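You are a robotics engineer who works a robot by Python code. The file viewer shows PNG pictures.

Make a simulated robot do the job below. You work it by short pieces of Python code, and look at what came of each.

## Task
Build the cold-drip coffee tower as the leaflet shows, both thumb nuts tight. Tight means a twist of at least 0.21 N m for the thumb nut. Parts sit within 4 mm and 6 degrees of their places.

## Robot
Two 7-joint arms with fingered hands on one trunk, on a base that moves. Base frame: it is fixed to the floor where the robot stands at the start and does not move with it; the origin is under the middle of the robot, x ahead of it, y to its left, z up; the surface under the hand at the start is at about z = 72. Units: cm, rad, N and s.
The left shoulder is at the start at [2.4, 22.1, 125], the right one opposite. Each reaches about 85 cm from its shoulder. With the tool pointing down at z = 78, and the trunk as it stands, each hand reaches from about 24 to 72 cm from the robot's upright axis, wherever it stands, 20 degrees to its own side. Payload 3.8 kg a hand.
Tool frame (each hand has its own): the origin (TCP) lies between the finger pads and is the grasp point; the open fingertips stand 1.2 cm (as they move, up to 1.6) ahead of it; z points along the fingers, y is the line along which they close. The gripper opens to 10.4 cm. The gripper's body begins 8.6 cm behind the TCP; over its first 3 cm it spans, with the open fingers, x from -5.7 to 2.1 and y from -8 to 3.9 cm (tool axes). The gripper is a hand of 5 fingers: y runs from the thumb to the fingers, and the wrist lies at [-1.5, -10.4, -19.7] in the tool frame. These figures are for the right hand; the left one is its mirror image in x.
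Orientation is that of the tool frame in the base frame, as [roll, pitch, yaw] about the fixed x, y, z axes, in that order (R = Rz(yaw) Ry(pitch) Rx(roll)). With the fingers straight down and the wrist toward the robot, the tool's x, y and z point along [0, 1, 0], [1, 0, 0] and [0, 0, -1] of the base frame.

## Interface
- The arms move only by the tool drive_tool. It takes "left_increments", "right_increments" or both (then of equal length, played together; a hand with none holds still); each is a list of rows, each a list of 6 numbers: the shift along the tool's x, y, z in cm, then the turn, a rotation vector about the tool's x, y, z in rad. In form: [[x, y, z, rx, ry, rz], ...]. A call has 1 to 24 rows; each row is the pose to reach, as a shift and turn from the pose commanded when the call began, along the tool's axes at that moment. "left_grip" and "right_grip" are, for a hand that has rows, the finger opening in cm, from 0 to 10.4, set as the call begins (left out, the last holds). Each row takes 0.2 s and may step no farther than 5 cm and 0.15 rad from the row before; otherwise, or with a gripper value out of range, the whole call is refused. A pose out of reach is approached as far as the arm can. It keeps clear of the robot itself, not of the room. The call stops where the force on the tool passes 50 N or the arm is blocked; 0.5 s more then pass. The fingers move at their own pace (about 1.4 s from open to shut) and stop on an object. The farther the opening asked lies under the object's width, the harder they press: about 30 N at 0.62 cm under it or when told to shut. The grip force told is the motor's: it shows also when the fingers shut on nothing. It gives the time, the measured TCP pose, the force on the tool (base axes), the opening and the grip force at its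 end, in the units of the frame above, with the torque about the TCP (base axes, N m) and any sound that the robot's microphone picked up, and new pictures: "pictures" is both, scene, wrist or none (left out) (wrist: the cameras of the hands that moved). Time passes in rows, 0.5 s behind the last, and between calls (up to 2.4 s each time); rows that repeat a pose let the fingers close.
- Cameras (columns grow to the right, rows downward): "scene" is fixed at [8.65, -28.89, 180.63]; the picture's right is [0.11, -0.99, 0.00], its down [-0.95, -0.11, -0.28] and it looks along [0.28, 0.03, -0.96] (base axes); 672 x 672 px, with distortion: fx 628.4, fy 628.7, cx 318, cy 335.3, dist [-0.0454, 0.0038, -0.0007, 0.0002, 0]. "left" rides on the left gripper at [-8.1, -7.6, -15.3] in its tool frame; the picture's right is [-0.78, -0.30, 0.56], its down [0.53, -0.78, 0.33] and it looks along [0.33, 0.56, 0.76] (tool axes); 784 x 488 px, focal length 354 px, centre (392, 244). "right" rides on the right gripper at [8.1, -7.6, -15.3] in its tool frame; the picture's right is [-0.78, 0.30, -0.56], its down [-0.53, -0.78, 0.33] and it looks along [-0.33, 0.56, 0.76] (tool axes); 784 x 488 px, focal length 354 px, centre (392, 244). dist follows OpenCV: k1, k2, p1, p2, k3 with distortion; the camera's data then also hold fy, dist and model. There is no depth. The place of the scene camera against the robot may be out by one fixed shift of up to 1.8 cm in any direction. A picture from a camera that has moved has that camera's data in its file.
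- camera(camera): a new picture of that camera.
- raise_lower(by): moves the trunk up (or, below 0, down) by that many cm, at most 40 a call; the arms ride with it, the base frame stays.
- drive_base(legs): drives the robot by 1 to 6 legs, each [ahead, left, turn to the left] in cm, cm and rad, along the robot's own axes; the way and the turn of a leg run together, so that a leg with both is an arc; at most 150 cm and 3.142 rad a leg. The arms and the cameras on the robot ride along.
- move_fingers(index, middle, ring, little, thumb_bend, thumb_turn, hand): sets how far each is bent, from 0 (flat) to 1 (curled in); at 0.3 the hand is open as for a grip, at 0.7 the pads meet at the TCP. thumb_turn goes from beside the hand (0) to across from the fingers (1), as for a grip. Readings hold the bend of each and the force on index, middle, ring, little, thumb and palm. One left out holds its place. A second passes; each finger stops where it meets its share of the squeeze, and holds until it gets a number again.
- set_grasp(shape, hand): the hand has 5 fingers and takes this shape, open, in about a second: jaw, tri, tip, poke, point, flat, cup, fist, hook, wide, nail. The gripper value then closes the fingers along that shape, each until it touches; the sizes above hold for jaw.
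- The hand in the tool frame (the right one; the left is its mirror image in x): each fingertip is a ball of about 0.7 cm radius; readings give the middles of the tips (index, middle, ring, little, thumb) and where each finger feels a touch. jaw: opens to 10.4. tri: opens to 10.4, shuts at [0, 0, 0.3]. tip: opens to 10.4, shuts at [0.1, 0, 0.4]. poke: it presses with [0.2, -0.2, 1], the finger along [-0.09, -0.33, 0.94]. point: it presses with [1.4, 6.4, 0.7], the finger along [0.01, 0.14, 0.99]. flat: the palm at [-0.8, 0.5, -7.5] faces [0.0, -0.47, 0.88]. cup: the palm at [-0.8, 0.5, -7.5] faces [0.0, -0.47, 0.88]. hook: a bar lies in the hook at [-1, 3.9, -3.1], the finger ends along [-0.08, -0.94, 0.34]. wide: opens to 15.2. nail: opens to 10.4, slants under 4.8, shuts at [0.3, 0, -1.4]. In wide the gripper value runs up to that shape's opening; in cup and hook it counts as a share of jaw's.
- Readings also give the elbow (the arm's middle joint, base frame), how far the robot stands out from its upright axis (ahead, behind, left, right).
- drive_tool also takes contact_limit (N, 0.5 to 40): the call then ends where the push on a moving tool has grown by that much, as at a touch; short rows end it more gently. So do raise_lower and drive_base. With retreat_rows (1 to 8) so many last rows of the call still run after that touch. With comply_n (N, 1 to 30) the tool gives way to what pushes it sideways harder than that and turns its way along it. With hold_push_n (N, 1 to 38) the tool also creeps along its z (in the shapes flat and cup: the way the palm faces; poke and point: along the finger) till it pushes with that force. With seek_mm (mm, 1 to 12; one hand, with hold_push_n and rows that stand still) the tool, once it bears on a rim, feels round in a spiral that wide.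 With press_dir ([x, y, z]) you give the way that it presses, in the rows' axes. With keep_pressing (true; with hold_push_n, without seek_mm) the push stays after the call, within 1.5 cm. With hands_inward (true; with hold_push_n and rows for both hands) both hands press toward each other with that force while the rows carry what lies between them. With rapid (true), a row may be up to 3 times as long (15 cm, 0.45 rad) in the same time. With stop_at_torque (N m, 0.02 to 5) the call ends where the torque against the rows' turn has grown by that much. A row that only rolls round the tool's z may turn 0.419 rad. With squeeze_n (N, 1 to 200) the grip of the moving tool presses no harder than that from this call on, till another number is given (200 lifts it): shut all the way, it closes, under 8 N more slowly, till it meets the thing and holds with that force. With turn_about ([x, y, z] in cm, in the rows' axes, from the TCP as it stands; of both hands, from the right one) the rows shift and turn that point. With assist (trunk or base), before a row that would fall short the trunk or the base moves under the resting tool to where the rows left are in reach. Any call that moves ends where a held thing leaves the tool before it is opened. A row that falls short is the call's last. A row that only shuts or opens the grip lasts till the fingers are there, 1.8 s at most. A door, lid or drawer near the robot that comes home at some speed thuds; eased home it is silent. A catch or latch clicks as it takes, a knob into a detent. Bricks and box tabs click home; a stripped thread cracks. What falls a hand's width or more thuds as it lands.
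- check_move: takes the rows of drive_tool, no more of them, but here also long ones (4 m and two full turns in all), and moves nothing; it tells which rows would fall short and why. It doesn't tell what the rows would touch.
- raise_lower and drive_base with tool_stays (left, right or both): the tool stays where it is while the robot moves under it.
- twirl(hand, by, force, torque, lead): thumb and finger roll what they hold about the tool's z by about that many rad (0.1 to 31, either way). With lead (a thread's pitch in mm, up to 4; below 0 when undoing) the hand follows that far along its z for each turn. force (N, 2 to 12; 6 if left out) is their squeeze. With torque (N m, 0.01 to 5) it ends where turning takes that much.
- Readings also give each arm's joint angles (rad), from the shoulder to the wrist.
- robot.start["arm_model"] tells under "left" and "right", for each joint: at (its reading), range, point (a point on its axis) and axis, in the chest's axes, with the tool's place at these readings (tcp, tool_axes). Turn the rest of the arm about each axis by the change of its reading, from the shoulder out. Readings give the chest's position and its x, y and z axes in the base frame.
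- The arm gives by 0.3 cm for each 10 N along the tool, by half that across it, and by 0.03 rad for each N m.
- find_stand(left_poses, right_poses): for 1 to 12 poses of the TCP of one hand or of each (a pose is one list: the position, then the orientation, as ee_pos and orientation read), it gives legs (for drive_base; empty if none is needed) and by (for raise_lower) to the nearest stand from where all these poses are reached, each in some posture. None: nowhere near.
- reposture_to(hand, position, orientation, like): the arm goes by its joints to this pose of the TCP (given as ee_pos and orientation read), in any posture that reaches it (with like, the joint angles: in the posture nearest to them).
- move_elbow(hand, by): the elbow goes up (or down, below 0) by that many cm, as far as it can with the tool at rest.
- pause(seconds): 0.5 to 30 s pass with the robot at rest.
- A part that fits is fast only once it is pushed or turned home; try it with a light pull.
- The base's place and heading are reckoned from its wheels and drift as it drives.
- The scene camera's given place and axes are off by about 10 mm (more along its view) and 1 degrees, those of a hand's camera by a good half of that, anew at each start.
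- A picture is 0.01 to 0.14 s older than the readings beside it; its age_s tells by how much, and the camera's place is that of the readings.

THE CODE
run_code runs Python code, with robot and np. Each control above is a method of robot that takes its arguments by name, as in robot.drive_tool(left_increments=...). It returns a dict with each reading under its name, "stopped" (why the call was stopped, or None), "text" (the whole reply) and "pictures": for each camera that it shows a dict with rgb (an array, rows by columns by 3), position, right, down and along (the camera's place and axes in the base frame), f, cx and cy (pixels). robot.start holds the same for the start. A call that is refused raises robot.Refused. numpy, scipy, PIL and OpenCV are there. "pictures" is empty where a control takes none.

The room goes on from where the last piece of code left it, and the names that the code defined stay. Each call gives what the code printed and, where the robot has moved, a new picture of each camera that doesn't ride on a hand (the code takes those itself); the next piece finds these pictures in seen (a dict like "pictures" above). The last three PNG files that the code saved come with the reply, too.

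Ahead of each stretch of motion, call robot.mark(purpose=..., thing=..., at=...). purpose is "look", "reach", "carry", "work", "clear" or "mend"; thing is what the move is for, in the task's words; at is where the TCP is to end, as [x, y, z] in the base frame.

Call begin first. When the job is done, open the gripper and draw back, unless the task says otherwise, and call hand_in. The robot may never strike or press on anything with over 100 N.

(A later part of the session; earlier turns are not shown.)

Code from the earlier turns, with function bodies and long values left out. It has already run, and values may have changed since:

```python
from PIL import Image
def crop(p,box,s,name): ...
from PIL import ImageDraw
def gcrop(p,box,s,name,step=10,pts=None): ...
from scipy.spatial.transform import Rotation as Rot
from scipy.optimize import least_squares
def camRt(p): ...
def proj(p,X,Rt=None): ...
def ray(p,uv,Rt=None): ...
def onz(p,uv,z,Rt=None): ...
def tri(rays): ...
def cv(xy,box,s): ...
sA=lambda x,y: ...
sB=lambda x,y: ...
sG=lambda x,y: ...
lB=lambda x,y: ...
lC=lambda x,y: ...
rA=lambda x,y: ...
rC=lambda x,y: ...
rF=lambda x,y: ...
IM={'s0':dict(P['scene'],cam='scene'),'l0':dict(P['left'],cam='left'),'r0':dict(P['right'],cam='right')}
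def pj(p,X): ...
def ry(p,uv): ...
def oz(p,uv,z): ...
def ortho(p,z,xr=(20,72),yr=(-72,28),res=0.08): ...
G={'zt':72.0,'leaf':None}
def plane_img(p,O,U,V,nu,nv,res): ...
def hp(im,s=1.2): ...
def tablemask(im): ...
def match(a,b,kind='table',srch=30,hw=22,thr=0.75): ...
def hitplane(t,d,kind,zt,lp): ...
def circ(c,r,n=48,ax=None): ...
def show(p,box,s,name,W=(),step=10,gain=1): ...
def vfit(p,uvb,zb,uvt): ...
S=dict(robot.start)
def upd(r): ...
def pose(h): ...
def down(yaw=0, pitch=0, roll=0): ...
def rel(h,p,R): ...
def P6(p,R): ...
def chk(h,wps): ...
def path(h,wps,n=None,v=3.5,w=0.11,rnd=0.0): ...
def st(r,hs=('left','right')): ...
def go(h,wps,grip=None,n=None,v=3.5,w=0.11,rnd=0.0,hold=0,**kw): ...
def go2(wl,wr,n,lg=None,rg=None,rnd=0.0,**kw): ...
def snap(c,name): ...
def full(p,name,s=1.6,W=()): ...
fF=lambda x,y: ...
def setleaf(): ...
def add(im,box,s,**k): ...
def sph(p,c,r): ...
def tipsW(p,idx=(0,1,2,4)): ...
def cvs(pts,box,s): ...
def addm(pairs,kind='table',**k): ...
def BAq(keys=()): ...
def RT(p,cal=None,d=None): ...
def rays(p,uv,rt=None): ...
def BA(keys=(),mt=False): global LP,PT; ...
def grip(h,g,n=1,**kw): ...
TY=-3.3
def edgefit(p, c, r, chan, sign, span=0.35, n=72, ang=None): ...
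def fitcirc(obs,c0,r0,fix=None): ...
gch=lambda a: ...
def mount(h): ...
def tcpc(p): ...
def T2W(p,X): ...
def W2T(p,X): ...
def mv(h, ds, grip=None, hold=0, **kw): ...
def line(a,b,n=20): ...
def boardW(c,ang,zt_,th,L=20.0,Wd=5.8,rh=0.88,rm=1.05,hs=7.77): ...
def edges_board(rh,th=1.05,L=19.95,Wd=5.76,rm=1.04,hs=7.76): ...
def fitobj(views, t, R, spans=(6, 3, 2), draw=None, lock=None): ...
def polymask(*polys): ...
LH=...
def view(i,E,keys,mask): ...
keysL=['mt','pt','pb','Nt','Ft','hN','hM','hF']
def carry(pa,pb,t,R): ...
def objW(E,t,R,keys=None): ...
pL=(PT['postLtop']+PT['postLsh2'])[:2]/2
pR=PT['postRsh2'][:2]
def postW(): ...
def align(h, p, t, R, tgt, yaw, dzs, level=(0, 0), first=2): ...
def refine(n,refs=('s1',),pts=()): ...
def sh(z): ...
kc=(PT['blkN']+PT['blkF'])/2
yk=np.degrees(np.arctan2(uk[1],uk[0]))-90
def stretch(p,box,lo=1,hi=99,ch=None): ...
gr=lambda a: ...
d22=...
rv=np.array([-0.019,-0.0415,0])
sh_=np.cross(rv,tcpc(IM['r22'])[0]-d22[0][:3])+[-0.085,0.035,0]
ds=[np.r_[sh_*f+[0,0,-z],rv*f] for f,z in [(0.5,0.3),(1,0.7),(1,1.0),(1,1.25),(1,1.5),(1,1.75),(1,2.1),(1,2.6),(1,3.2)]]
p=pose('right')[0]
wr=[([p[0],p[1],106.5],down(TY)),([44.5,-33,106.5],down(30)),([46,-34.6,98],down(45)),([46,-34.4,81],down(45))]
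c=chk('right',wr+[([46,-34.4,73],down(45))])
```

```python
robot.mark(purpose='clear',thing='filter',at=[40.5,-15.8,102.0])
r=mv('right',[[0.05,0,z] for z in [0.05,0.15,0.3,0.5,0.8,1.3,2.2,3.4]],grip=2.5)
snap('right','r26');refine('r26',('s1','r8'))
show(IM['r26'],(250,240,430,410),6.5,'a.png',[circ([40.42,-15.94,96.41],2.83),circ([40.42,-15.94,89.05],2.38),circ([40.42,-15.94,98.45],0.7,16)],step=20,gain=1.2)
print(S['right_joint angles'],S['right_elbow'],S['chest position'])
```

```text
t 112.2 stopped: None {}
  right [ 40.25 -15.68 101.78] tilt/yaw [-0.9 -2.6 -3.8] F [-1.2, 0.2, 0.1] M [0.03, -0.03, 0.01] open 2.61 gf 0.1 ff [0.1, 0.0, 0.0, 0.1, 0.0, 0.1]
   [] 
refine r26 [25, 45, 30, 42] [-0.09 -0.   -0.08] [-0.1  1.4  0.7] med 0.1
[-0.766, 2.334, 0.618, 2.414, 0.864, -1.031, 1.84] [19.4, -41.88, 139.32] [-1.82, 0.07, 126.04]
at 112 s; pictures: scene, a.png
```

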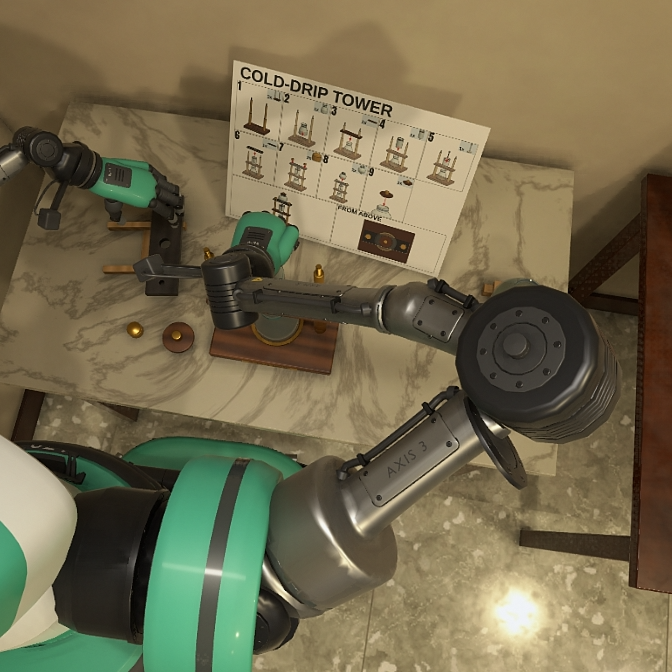

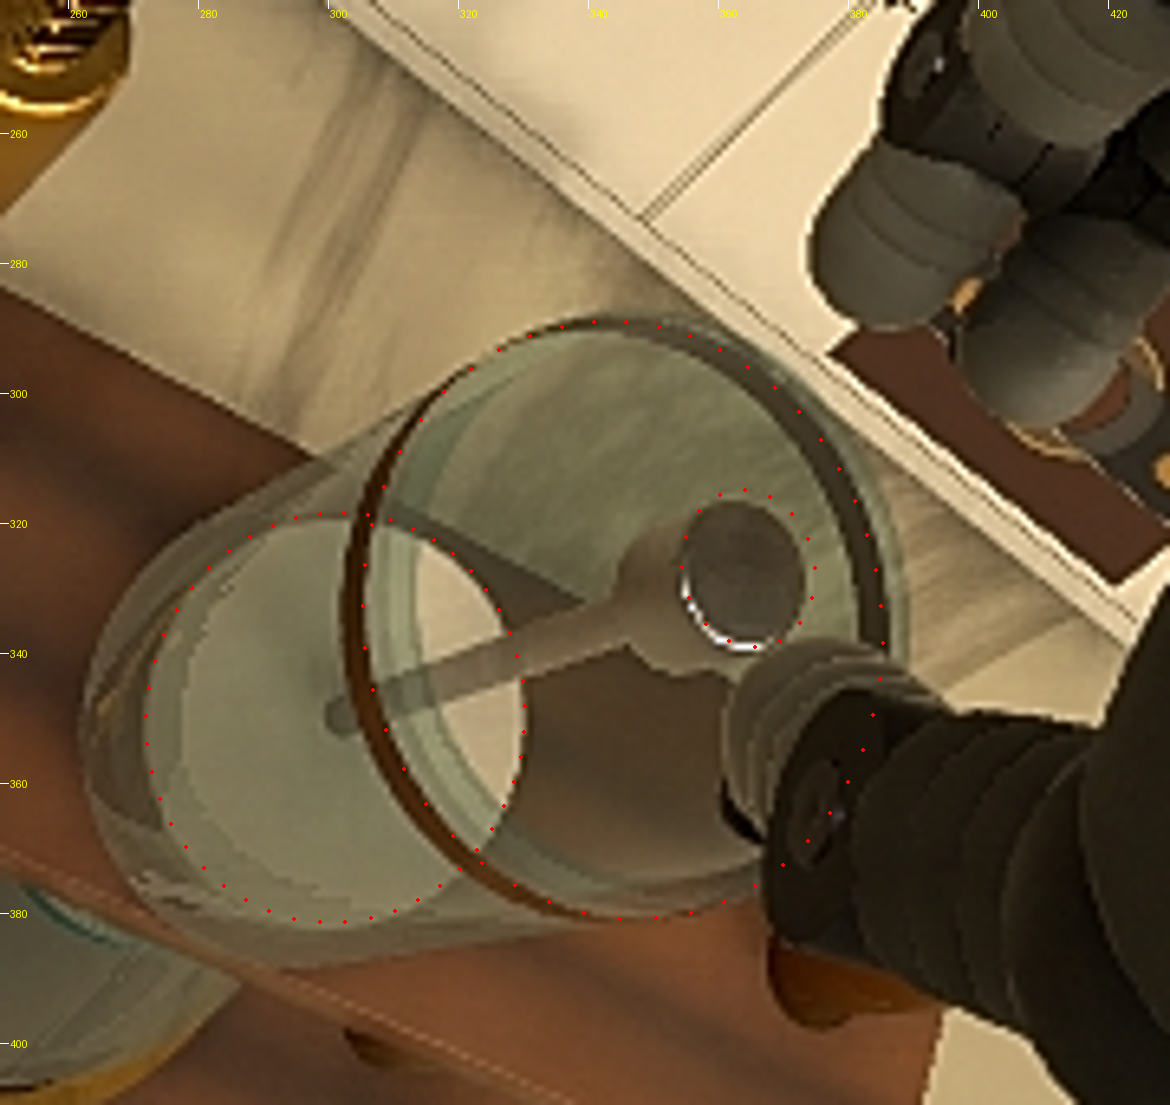

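```python
AM=robot.start['arm_model']
def FK(h,q,chest=None):
    m=AM[h];R=np.eye(3);t=np.zeros(3);pts=[]
    for a,p,d in zip(m['axis'],m['point'],np.array(q)-m['at']):
        pts.append(R@p+t);Q=Rot.from_rotvec(np.array(a)/np.linalg.norm(a)*d).as_matrix();t=t+R@(p-Q@p);R=R@Q
    cp,cA=chest or (np.array(S['chest position']),np.array(S['chest axes']).T)
    return cp+cA@(R@m['tcp']+t),Rot.from_matrix(cA@R@np.array(m['tool_axes']).T),[cp+cA@x for x in pts]
def IK(h,p,R,q0,chest=None,wq=0.02):
    rg=np.array(AM[h]['range'])
    def f(q):
        a,B,_=FK(h,q,chest);return np.r_[a-p,(B*R.inv()).as_rotvec()*20,(q-q0)*wq]
    s=least_squares(f,np.clip(q0,rg[:,0]+.01,rg[:,1]-.01),bounds=(rg[:,0],rg[:,1]));return s.x,np.linalg.norm(s.fun[:6])
def sols(h,p,R,chest=None,n=30):
    rg=np.array(AM[h]['range']);rs=np.random.RandomState(0);o=[]
    for k in range(n):
        q,e=IK(h,np.array(p,float),R,rs.uniform(rg[:,0],rg[:,1]),chest,0.005)
        if e<0.1 and q[5]<0: o.append((FK(h,q,chest)[2][3],q,np.minimum(q-rg[:,0],rg[:,1]-q).min()))
    for el,q,mg in sorted(o,key=lambda a:a[0][2]): print('  elbow',el.round(0),q.round(2),'margin %.2f'%mg)
print(FK('right',S['right_joint angles'])[0],pose('right')[0])
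print('nut');sols('right',[46,-34.4,73],down(45))
print('above');sols('right',[46,-34.4,104],down(40))
print('stud');sols('right',[40.1,-23.7,103],down(20))
for w in [[([40.3,-15.8,106.5],down(TY)),([40,-38,106.5],down(0)),([42,-38,90],down(15)),([46,-34.4,81],down(45)),([46,-34.4,73],down(45))],
          [([40.3,-15.8,106.5],down(TY)),([38,-38,106.5],down(0)),([38,-38,84],down(15)),([46,-34.4,79],down(45)),([46,-34.4,73],down(45))]]: chk('right',w)
```

```text
[ 40.182 -15.615 101.709] [ 40.25 -15.68 101.78]
nut
  elbow [ 10. -30.  99.] [ 0.23  0.24  0.34  1.22  0.78 -1.26 -1.31] margin 0.64
  elbow [ 10. -31.  99.] [ 0.21  0.28  0.28  1.22  0.84 -1.23 -1.28] margin 0.69
  elbow [ 14. -23.  99.] [ 0.39 -0.04  0.75  1.22  0.39 -1.42 -1.56] margin 0.37
  elbow [  9. -33. 100.] [ 0.19  0.38  0.16  1.22  0.95 -1.17 -1.22] margin 0.78
  elbow [  9. -40. 103.] [ 0.2   0.68 -0.25  1.22  1.31 -0.92 -1.09] margin 1.08
  elbow [ 10. -43. 107.] [ 0.32  0.87 -0.61  1.22  1.58 -0.73 -1.06] margin 1.19
  elbow [ 26. -18. 109.] [ 1.   -0.25  1.74  1.22 -0.46 -1.4  -2.13] margin 0.16
  elbow [ 21. -44. 120.] [ 1.41  0.91 -2.43  1.22 -2.86 -0.34 -2.01] margin 0.00
  elbow [ 21. -44. 120.] [ 1.41  0.91 -2.43  1.22 -2.86 -0.34 -2.01] margin 0.00
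  elbow [ 21. -44. 120.] [ 1.41  0.91 -2.43  1.22 -2.86 -0.34 -2.01] margin 0.00
  elbow [ 22. -43. 121.] [ 1.47  0.85 -2.57  1.22 -2.62 -0.36 -2.17] margin 0.00
  elbow [ 22. -43. 121.] [ 1.47  0.85 -2.57  1.22 -2.62 -0.36 -2.17] margin 0.00
above
  elbow [ 17. -30. 102.] [ 0.51  0.25  0.44  1.85  0.68 -2.01 -0.79] margin 0.00
  elbow [ 11. -41. 106.] [ 0.34  0.69  0.21  1.85  1.12 -1.68 -0.52] margin 0.33
  elbow [ 10. -45. 109.] [ 0.3   0.87  0.12  1.85  1.27 -1.52 -0.46] margin 0.49
  elbow [  7. -50. 118.] [ 0.31  1.26 -0.14  1.85  1.56 -1.18 -0.4 ] margin 0.66
  elbow [  7. -51. 124.] [ 0.81  1.47 -0.78  1.85  1.74 -0.97 -0.42] margin 0.66
  elbow [  7. -51. 124.] [ 0.95  1.48 -0.93  1.85  1.76 -0.96 -0.42] margin 0.66
  elbow [  7. -51. 127.] [-1.15  1.65  1.11  1.85  1.84 -0.88 -0.45] margin 0.00
  elbow [  8. -50. 132.] [-0.37  1.84  0.2   1.85  2.08 -0.7  -0.55] margin 0.66
  elbow [ 14. -41. 145.] [-0.38  2.46 -0.22  1.85 -2.86 -0.46 -1.52] margin 0.00
  elbow [ 15. -39. 146.] [-0.41  2.57 -0.27  1.85 -2.61 -0.5  -1.71] margin 0.00
stud
  elbow [ 12. -17.  99.] [ 0.28 -0.19  0.3   2.35  0.15 -1.99 -0.58] margin 0.01
  elbow [ 12. -17.  99.] [ 0.29 -0.22  0.31  2.35  0.12 -2.   -0.6 ] margin 0.01
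  elbow [  6. -44. 106.] [ 0.11  0.83  0.03  2.35  0.88 -1.51  0.24] margin 0.16
  elbow [  6. -51. 121.] [ 0.31  1.41 -0.34  2.35  1.09 -1.06  0.55] margin 0.16
  elbow [  6. -51. 123.] [ 0.51  1.46 -0.55  2.35  1.11 -1.01  0.58] margin 0.16
  elbow [  7. -51. 124.] [ 0.84  1.5  -0.89  2.35  1.12 -0.98  0.6 ] margin 0.16
  elbow [  7. -51. 124.] [ 0.84  1.5  -0.9   2.35  1.12 -0.98  0.6 ] margin 0.16
  elbow [  7. -51. 126.] [-1.15  1.64  1.08  2.35  1.14 -0.92  0.63] margin 0.00
  elbow [  8. -50. 132.] [-0.33  1.82  0.19  2.35  1.17 -0.74  0.74] margin 0.16
  elbow [ 12. -38. 148.] [-0.26  2.57 -0.09  2.35  0.58 -0.14  1.77] margin 0.00
  elbow [ 12. -38. 148.] [-0.26  2.57 -0.09  2.35  0.58 -0.14  1.77] margin 0.00
every row is in reach
right fingertips at the last pose, as now bent (base frame): [[46.8, -32.6, 72.5], [47.9, -33.7, 72.5], [47.3, -36.7, 78.5], [48.0, -37.6, 79.1], [44.6, -36.0, 72.6]]
every row is in reach
right fingertips at the last pose, as now bent (base frame): [[46.8, -32.6, 72.5], [47.9, -33.7, 72.5], [47.3, -36.7, 78.5], [48.0, -37.6, 79.1], [44.6, -36.0, 72.6]]
at 112 s; pictures: scene
```

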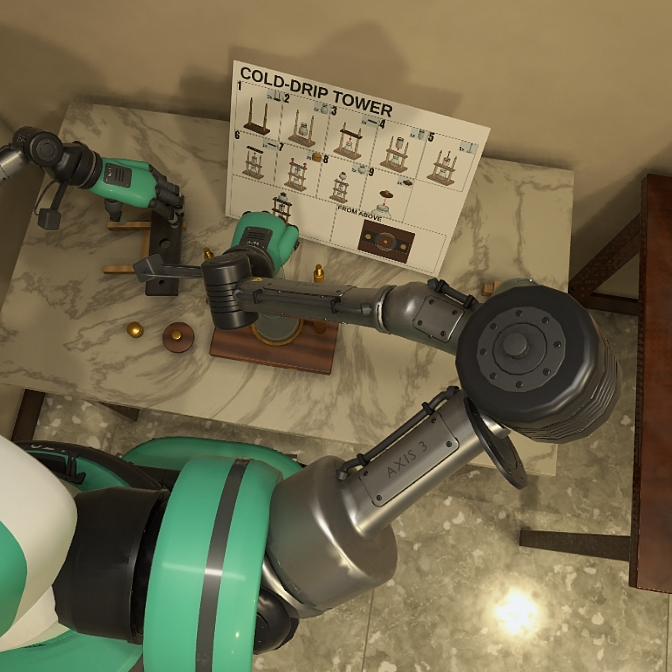

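```python
robot.mark(purpose='reach',thing='right thumb nut',at=[46.0,-34.4,80.0])
wr=[([40.3,-15.8,106.5],down(TY)),([40,-38,106.5],down(0)),([42,-38,90],down(15)),([46,-34.4,80],down(45))]
rows=path('right',wr,22,rnd=0.6)
c=robot.check_move(right_increments=rows);print(c['text'])
if 'every row' in c['text']:
    go('right',wr,n=22,rnd=0.6,grip=4.5)
    snap('right','r27');refine('r27',('s1','r20'));full(IM['r27'],'a.png');print(S['right_joint angles'],S['right_elbow'])
```

```text
every row is in reach
right fingertips at the last pose, as now bent (base frame): [[46.8, -32.6, 79.5], [48.0, -33.7, 79.5], [47.4, -36.7, 85.5], [48.1, -37.6, 86.1], [44.6, -36.0, 79.6]]
t 117.1 stopped: None {}
  right [ 46.09 -34.36  79.9 ] tilt/yaw [ 0.1  0.1 45.3] F [0.0, 0.4, 0.8] M [0.01, 0.01, 0.02] open 4.49 gf 0.0 ff [0.0, 0.0, 0.0, 0.0, 0.0, 0.0]
refine r27 [6, 77, 1, 1] [ 0.14  0.05 -0.05] [ 1.6 -1.3 -1.1] med 0.15
[0.176, 0.859, -0.284, 1.454, 1.365, -0.953, -0.89] [7.65, -43.77, 106.37]
at 117 s; pictures: scene, a.png
```

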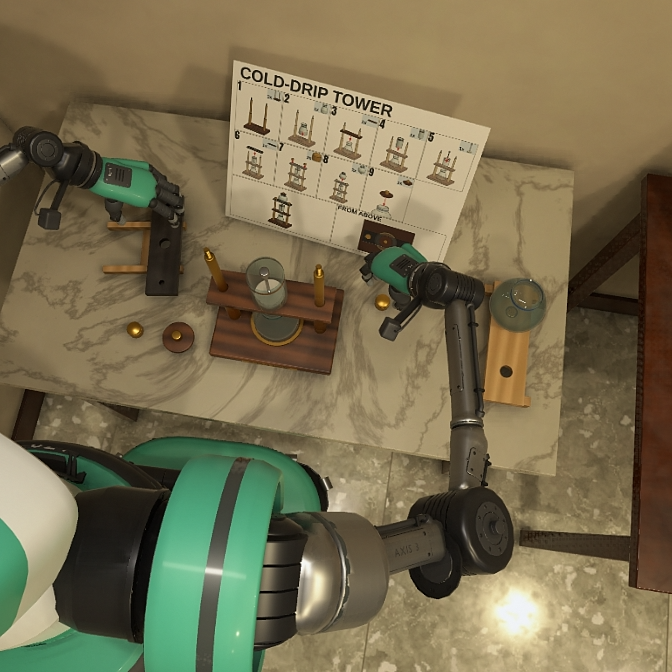

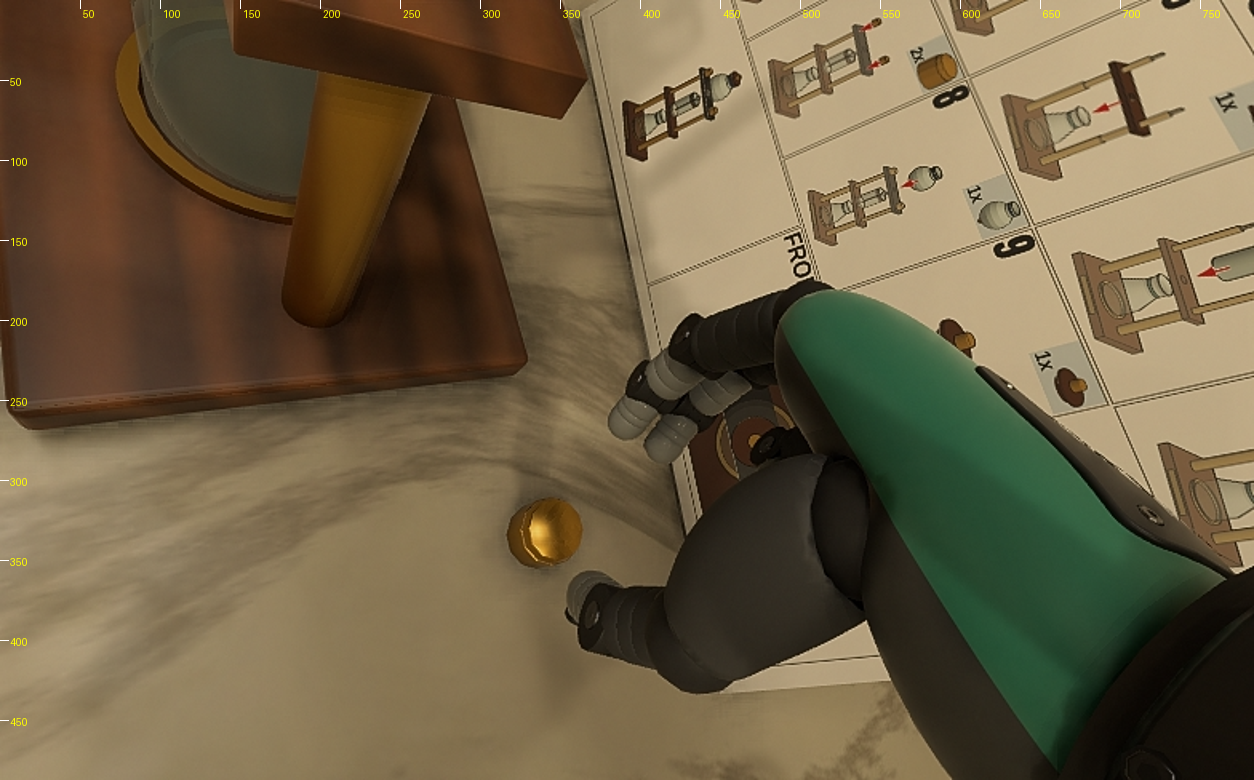

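```python
EK=edges_board(0.48)
snap('left','l12');refine('l12',('s1','l4'))
tk,Rk=fitobj([view('l12',EK,['mt','pt','pb','Nt','hN','hM'],polymask(LH))],kc.copy(),Rot.from_euler('z',yk+90,degrees=True),spans=(4,2),lock=[0,0,10,100,100,0])
print(kc,yk+90)
yk2=Rk.as_euler('xyz',degrees=True)[2]-90;gk=np.r_[(tk+Rk.apply([-1.0,0,0]))[:2],74.5]
robot.mark(purpose='reach',thing='black top board',at=[float(v) for v in gk])
r=go('left',[(gk+[0,0,2.0],down(yk2))],v=2.6,grip=7.2)
snap('left','l13');refine('l13',('s1','l12'));p=tcpc(IM['l13'])[0];print(p)
tk,Rk=fitobj([view('l13',EK,['mt','pt','pb','Nt','hN','hM'],polymask(LH))],tk,Rk,spans=(4,2),lock=[0,0,10,100,100,0])
d=np.r_[(tk+Rk.apply([-1.0,0,0]))[:2],74.5]-p;print(d)
if np.linalg.norm(d[:2])<0.5:
    r=mv('left',[d*f for f in [0.3,0.6,0.85,1]],contact_limit=5)
    if not r['stopped']:
        grip('left',0,n=3,squeeze_n=26)
        snap('left','l14');refine('l14',('l13',))
        tk,Rk=fitobj([view('l14',EK,keysL,polymask(LH))],tk,Rk*Rot.from_euler('z',1.2,degrees=True),spans=(8,5,3,2))
        show(IM['l14'],(250,140,640,450),3.4,'a.png',objW(EK,tk,Rk,keysL),step=20,gain=1.7)
```

```text
refine l12 [22, 43, 33, 52] [-0.05 -0.06  0.02] [-0.1 -0.4 -2.1] med 0.13
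n [273] med px 0.21 t [53.158  6.798 74.685] rpy [ 0.17 -0.18  6.35]
[53.17   6.758 74.713] 6.162411995564682
t 118.5 stopped: None {}
  left [52.09  6.52 76.21] tilt/yaw [ -0.2  -0.3 -83.4] F [0.5, 0.3, 0.4] M [0.0, 0.02, 0.01] open 6.94 gf 0.0 ff [0.1, 0.0, 0.0, 0.1, 0.0, 0.0]
refine l13 [8, 41, 27, 45] [-0.08  0.05  0.06] [-0.2  0.  -1.4] med 0.12
[52.135  6.63  76.278]
n [219] med px 0.19 t [53.163  6.806 74.674] rpy [ 0.46 -0.3   6.35]
[ 0.035  0.065 -1.778]
t 119.8 stopped: None {}
  left [52.11  6.71 74.66] tilt/yaw [ -0.1  -0.1 -83.4] F [0.8, 1.0, 0.3] M [-0.02, -0.04, 0.0] open 6.94 gf 0.0 ff [0.0, 0.1, 0.0, 0.0, 0.0, 0.1]
   [] 
t 121.5 stopped: None {}
  left [52.11  6.72 74.66] tilt/yaw [ -0.2  -0.1 -83.4] F [1.0, -0.4, 0.0] M [0.03, 0.04, -0.06] open 4.75 gf 26.2 ff [15.0, 7.2, 3.6, 0.0, 26.0, 0.0]
  tips [[-0.55, 3.43, 0.47], [1.11, 3.44, 0.35], [2.83, 3.42, 0.04], [4.21, 4.02, -1.2], [-0.1, -3.23, 0.26]] {'left_touch': [[-0.6, 2.99, 0.44], [1.12, 2.83, 0.31], [2.7, 2.89, 0.08], None, [-0.1, -2.76, 0.34]]}
refine l14 [16, 59] [-0.14  0.06  0.14] [ 1.4  1.5 -0.7] med 0.18
n [220] med px 0.26 t [53.096  6.856 74.703] rpy [0.7  0.09 8.28]
at 122 s; pictures: scene, a.png
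```

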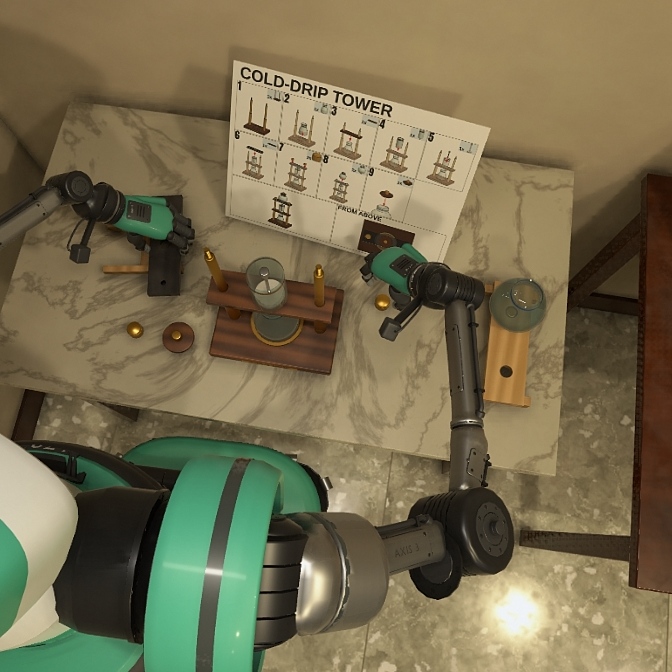

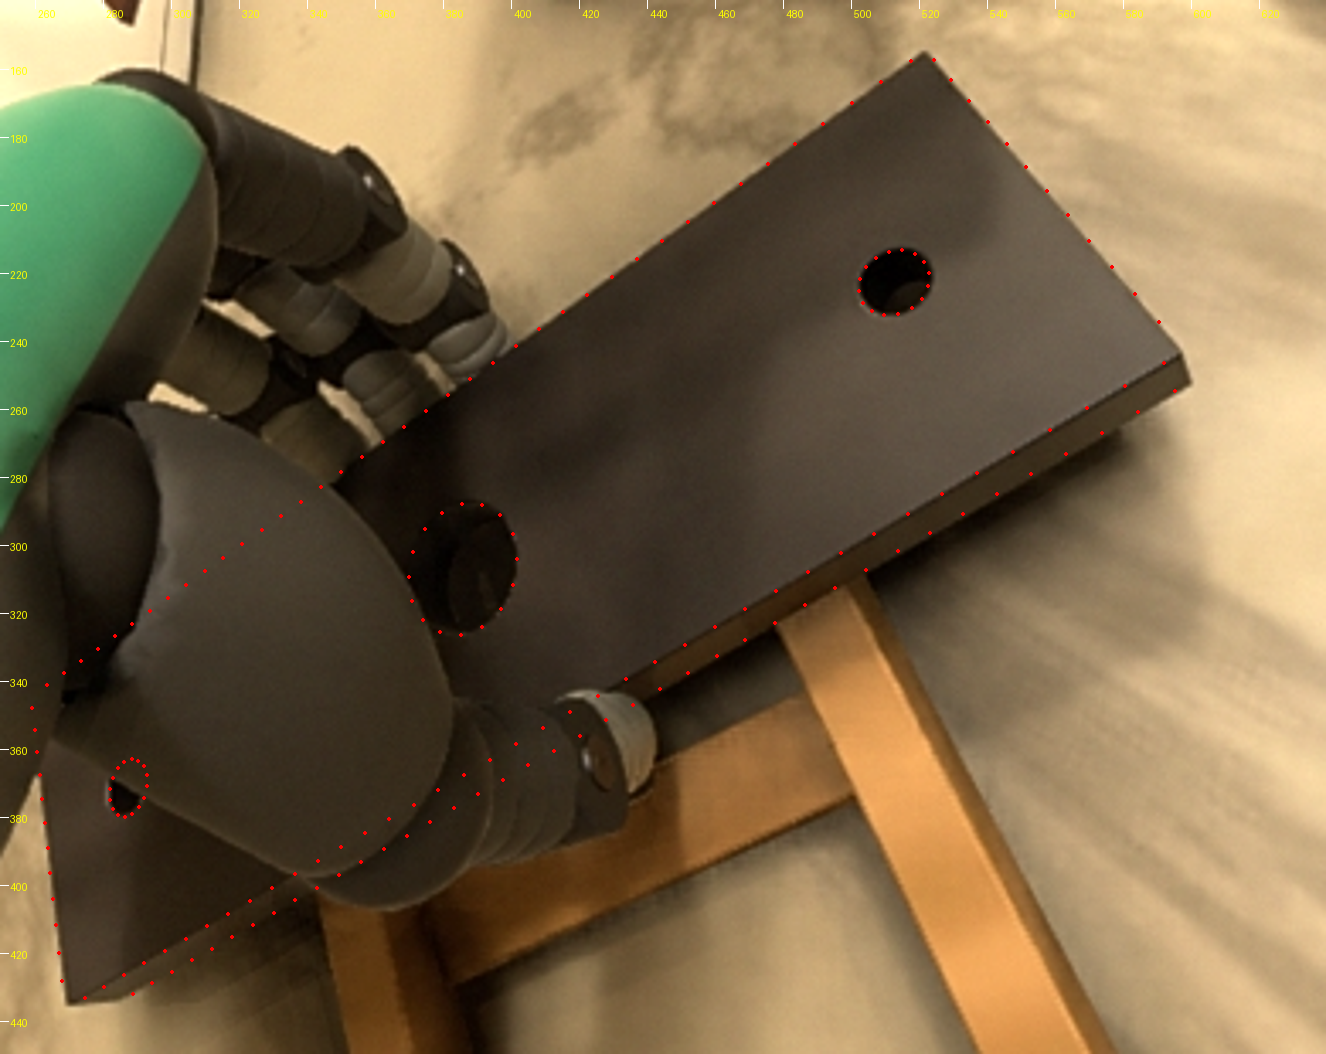

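```python
robot.mark(purpose='carry',thing='black top board',at=[40.5,-17.0,101.3])
wl=[([52.1,6.9,79.5],down(-83.4)),([50,8,100],down(-60)),([46.5,2,106.5],down(-27)),([40.5,-17,106.5],down(-4.3)),([40.5,-17,104.7],down(-4.3))]
c=chk('left',wl+[([40.5,-17,101],down(-4.3))])
if 'every row' in c['text']:
    r=go('left',wl,n=24,rnd=0.5)
    snap('left','l15');refine('l15',('s1','l7'));print(tcpc(IM['l15'])[0],S['left_elbow'],S['left_joint angles'])
    t15,R15=fitobj([view('l15',EK,keysL,polymask(LH))],*carry(IM['l14'],IM['l15'],tk,Rk),spans=(8,5,3,2))
    show(IM['l15'],(250,140,640,450),3.4,'a.png',objW(EK,t15,R15,keysL)+postW(),step=20,gain=1.7)
    print('holes',t15+R15.apply([7.76,0,-1]),t15+R15.apply([-7.76,0,-1]),'posts',pL,pR)
```

```text
every row is in reach
left fingertips at the last pose, as now bent (base frame): [[43.8, -17.8, 100.5], [43.9, -16.2, 100.5], [44.0, -14.5, 100.9], [44.7, -13.2, 102.1], [37.1, -16.9, 100.6]]
t 126.9 stopped: None {}
  left [ 40.3  -17.14 104.68] tilt/yaw [-0.  -0.2 -4.9] F [-0.4, -0.5, -1.2] M [0.0, -0.04, -0.02] open 4.68 gf 25.6 ff [14.9, 7.3, 3.3, 0.1, 25.7, 0.0]
refine l15 [22, 50, 26, 48] [ 0.03 -0.01 -0.06] [ 0.6 -1.5  1. ] med 0.09
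[ 40.322 -17.12  104.628] [30.75, 18.15, 122.46] [1.485, -0.035, -1.517, 1.669, 0.798, -1.653, 1.56]
n [230] med px 0.22 t [ 40.447 -16.152 104.634] rpy [ 0.47 -0.18 86.18]
holes [ 40.956  -8.406 103.659] [ 39.921 -23.891 103.61 ] posts [40.943 -8.224] [ 40.087 -23.717]
at 127 s; pictures: scene, a.png
```

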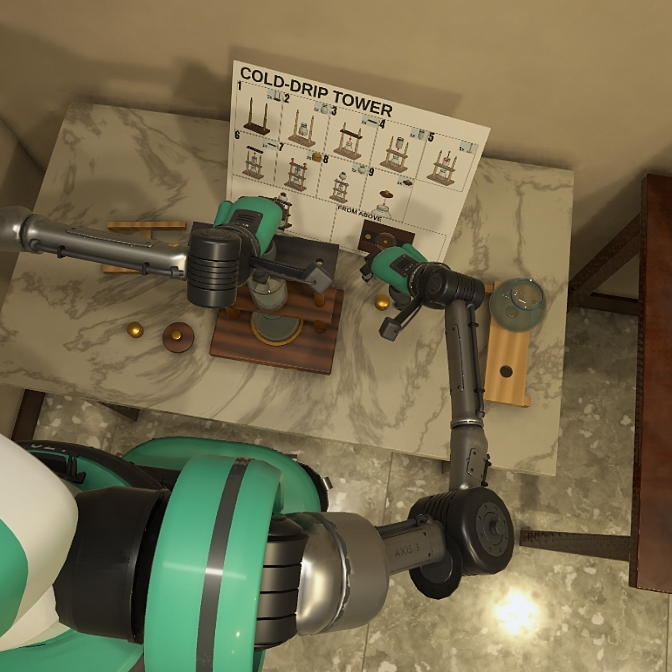

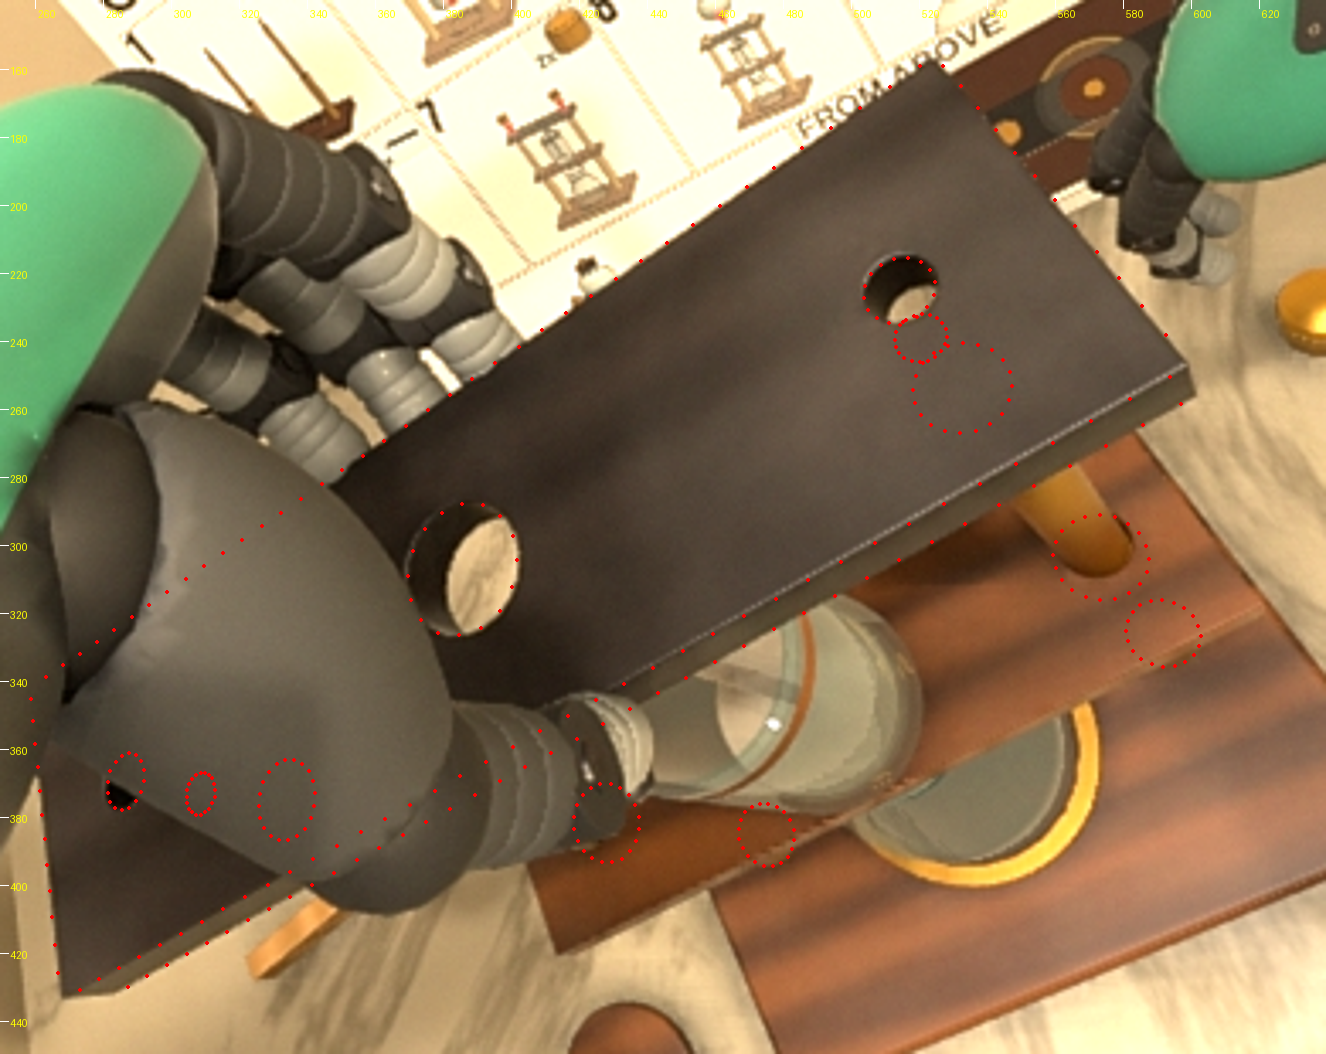

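```python
ds=align('left',IM['l15'],t15,R15,np.array([40.535,-15.985]),86.8,[0.2,0.45,0.65,0.85,1.05,1.3,1.7,2.2,2.7,3.0,3.2,3.4,3.6,3.8],level=(0.7,0.0),first=2)
r=mv('left',ds,contact_limit=4)
snap('left','l16');refine('l16',('s1','l8'))
t16,R16=fitobj([view('l16',EK,['mt','pt','pb','Nt','Ft','hM'],polymask(LH))],*carry(IM['l15'],IM['l16'],t15,R15),spans=(4,2))
show(IM['l16'],(250,140,640,450),3.4,'a.png',objW(EK,t16,R16,keysL)+postW(),step=20,gain=1.7)
```

```text
shift [0.099 0.166 0.003] turn [-0.166  0.243  0.624]
t 129.8 stopped: stopped in row 12 (left hand): the force on the tool changed by as much as was asked; the commanded pose now lies on the row's line, as far along as the tool got {}
  left [ 40.48 -17.01 101.51] tilt/yaw [ 0.1 -0.1 -3.8] F [-0.1, -0.2, 0.3] M [0.06, 0.02, 0.0] open 4.66 gf 25.9 ff [13.9, 7.4, 3.8, 0.1, 25.7, 0.0]
   ["stopped in row 12 (left hand): the force on the tool changed by as much as was asked; the commanded pose now lies on the row's line, as far along as the tool got"] 
refine l16 [13, 51, 25, 50] [ 0.05 -0.03  0.11] [ 0.3 -0.7 -0.6] med 0.11
n [183] med px 0.17 t [ 40.564 -15.965 101.546] rpy [ 0.74  0.32 86.64]
at 130 s; pictures: scene, a.png
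```

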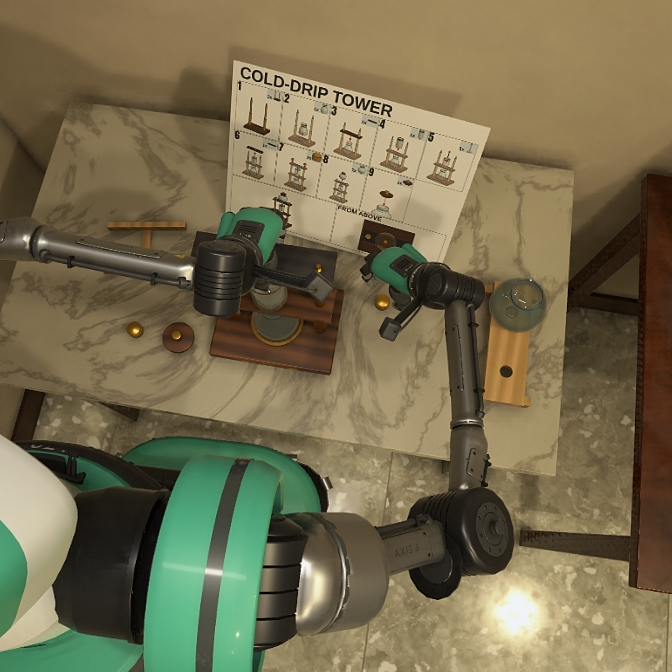

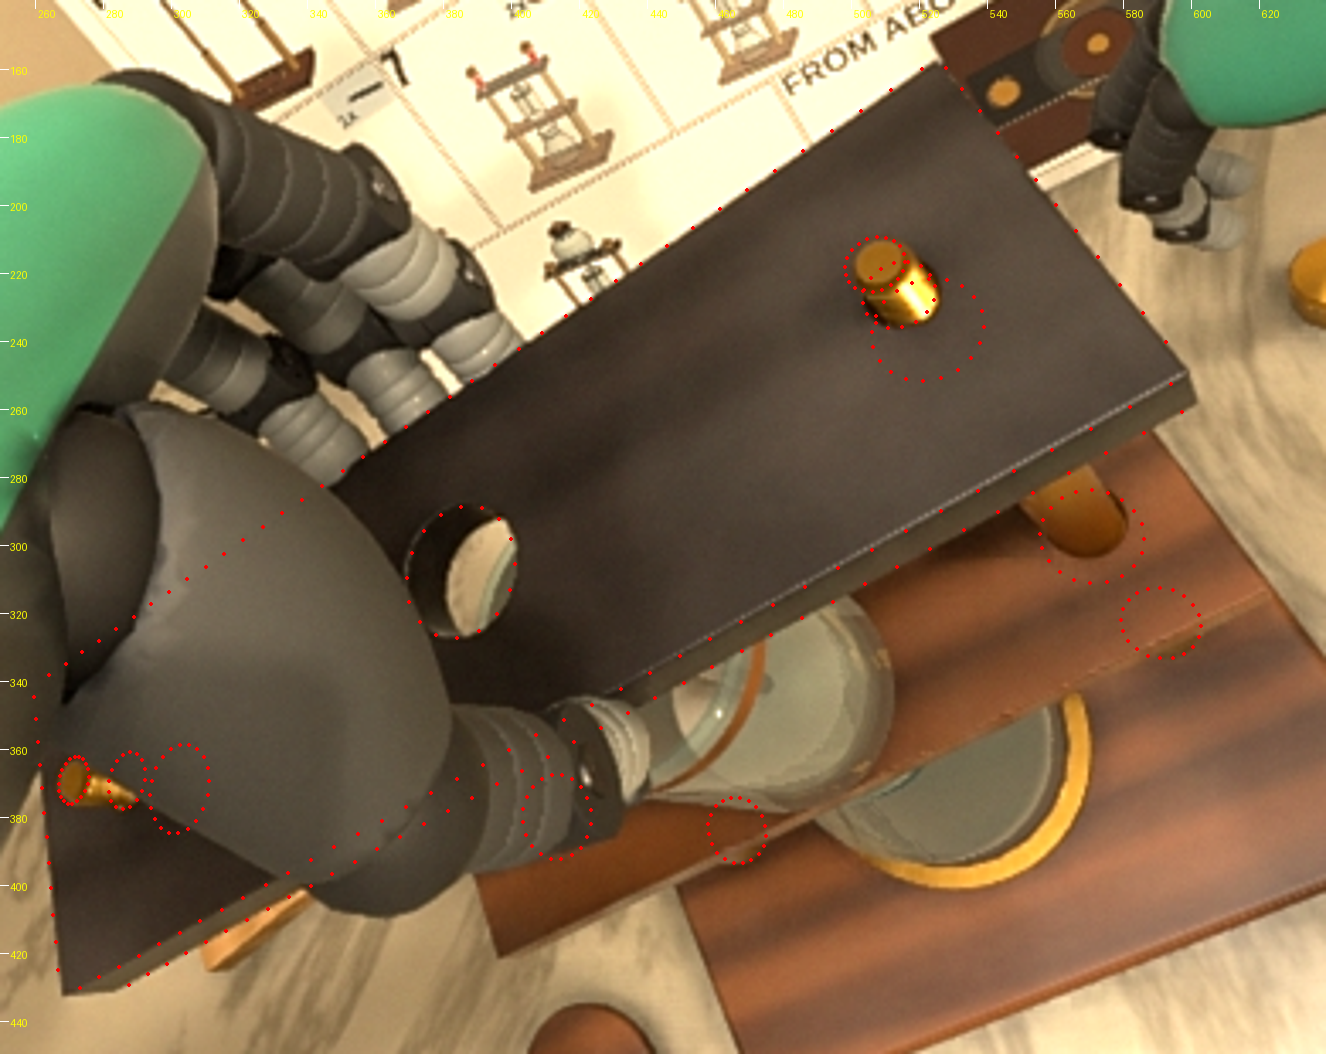

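```python
robot.mark(purpose='clear',thing='black top board',at=[36.5,9.3,81.0])
grip('left',7.4)
p=pose('left')[0]
wl=[([p[0],p[1],106.5],down(-4)),([39,5,106.5],down(-12)),([37,10,97],down(-15)),([36.5,9.4,80],down(-15))]
rows=path('left',wl,20,rnd=0.6)
c=robot.check_move(left_increments=rows);print(c['text'])
chk('left',wl+[([36.5,9.4,73],down(-15))])
if 'every row' in c['text']:
    go('left',wl,n=20,rnd=0.6)
    snap('left','l17');refine('l17',('s1','l1'));full(IM['l17'],'a.png');print(S['left_joint angles'],S['left_elbow'])
```

```text
t 131.3 stopped: None {}
  left [ 40.65 -16.87 101.42] tilt/yaw [ 0.1 -0.1 -3.8] F [0.3, -0.2, -0.6] M [0.01, 0.02, -0.05] open 7.45 gf 0.0 ff [0.1, 0.0, 0.0, 0.0, 0.0, 0.1]
  tips [[-0.56, 4.54, 0.42], [1.15, 4.48, 0.4], [2.73, 4.48, -0.02], [4.25, 4.98, -1.47], [-0.01, -4.59, 0.36]] {}
every row is in reach
left fingertips at the last pose, as now bent (base frame): [[40.5, 7.6, 79.7], [40.9, 9.2, 79.7], [41.4, 10.9, 80.1], [42.2, 12.2, 81.6], [31.9, 10.5, 79.9]]
every row is in reach
left fingertips at the last pose, as now bent (base frame): [[40.5, 7.6, 72.7], [40.9, 9.2, 72.7], [41.3, 10.9, 73.1], [42.1, 12.2, 74.6], [31.8, 10.5, 72.9]]
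t 135.8 stopped: None {}
  left [36.42  9.15 80.1 ] tilt/yaw [ -0.1  -0.  -14.9] F [0.4, 0.6, -0.1] M [0.0, 0.01, 0.02] open 7.44 gf 0.1 ff [0.0, 0.1, 0.1, 0.1, 0.0, 0.0]
refine l17 [39, 38] [-0.04  0.03 -0.12] [-0.4 -0.5 -0.2] med 0.2
[0.965, 0.874, -1.756, 2.073, 0.154, -1.018, 1.422] [18.76, 42.57, 112.61]
at 136 s; pictures: scene, a.png
```

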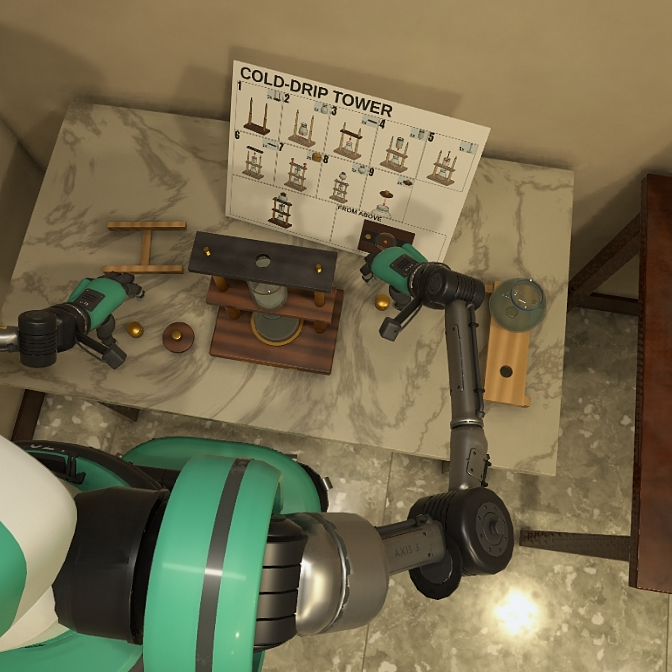

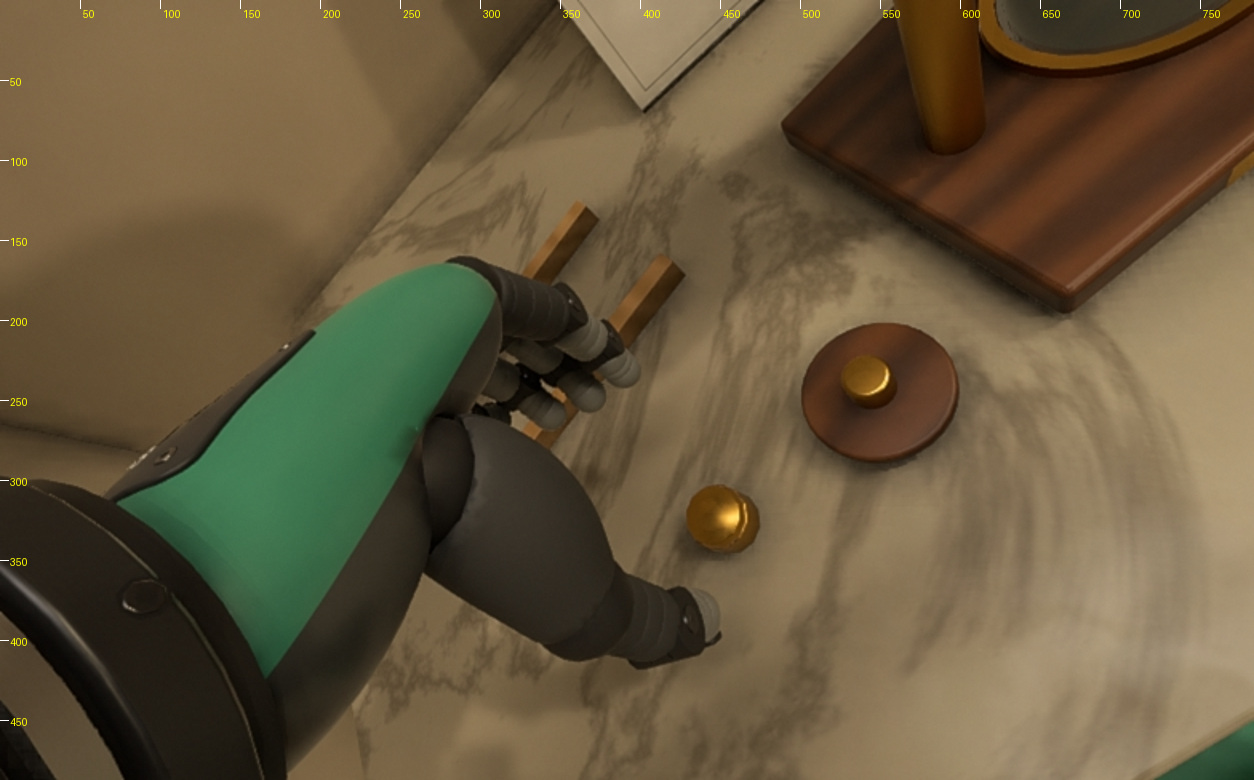

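```python
IM['s8']=dict(seen['scene'],cam='scene')
snap('right','r28');refine('r28',('s1','r20','r27'))
def tile(items,name,half=32,s=6,cols=4,gain=1.3):
    ims=[]
    for n,X,W in items:
        u=pj(IM[n],X)[0];box=(int(u[0])-half,int(u[1])-half,int(u[0])+half,int(u[1])+half)
        show(IM[n],box,s,name,W,step=20,gain=gain);im=Image.open(name).copy();ImageDraw.Draw(im).text((30,30),n+str(box[:2]),fill=(0,255,255));ims.append(np.array(im))
    while len(ims)%cols: ims.append(ims[0]*0)
    Image.fromarray(np.vstack([np.hstack(ims[i:i+cols]) for i in range(0,len(ims),cols)])).save(name)
zt=G['zt']
def nutW(c,z0=zt,r=1.3,h=1.7): return [circ([*c[:2],z0],r,24),circ([*c[:2],z0+h],r,24)]
nR=np.array([46.3,-34.3]);nL=np.array([36.55,9.65])
tile([(n,[*nR,73],nutW(nR)) for n in ['r28','r20','r12','l10']]+[(n,[*nL,73],nutW(nL)) for n in ['l17','l13','l4','l12']],'a.png')
```

```text
refine r28 [3, 76, 1, 1, 26, 43] [ 0.14  0.06 -0.07] [ 2.3 -2.9 -1.1] med 0.16
at 136 s; pictures: a.png
```

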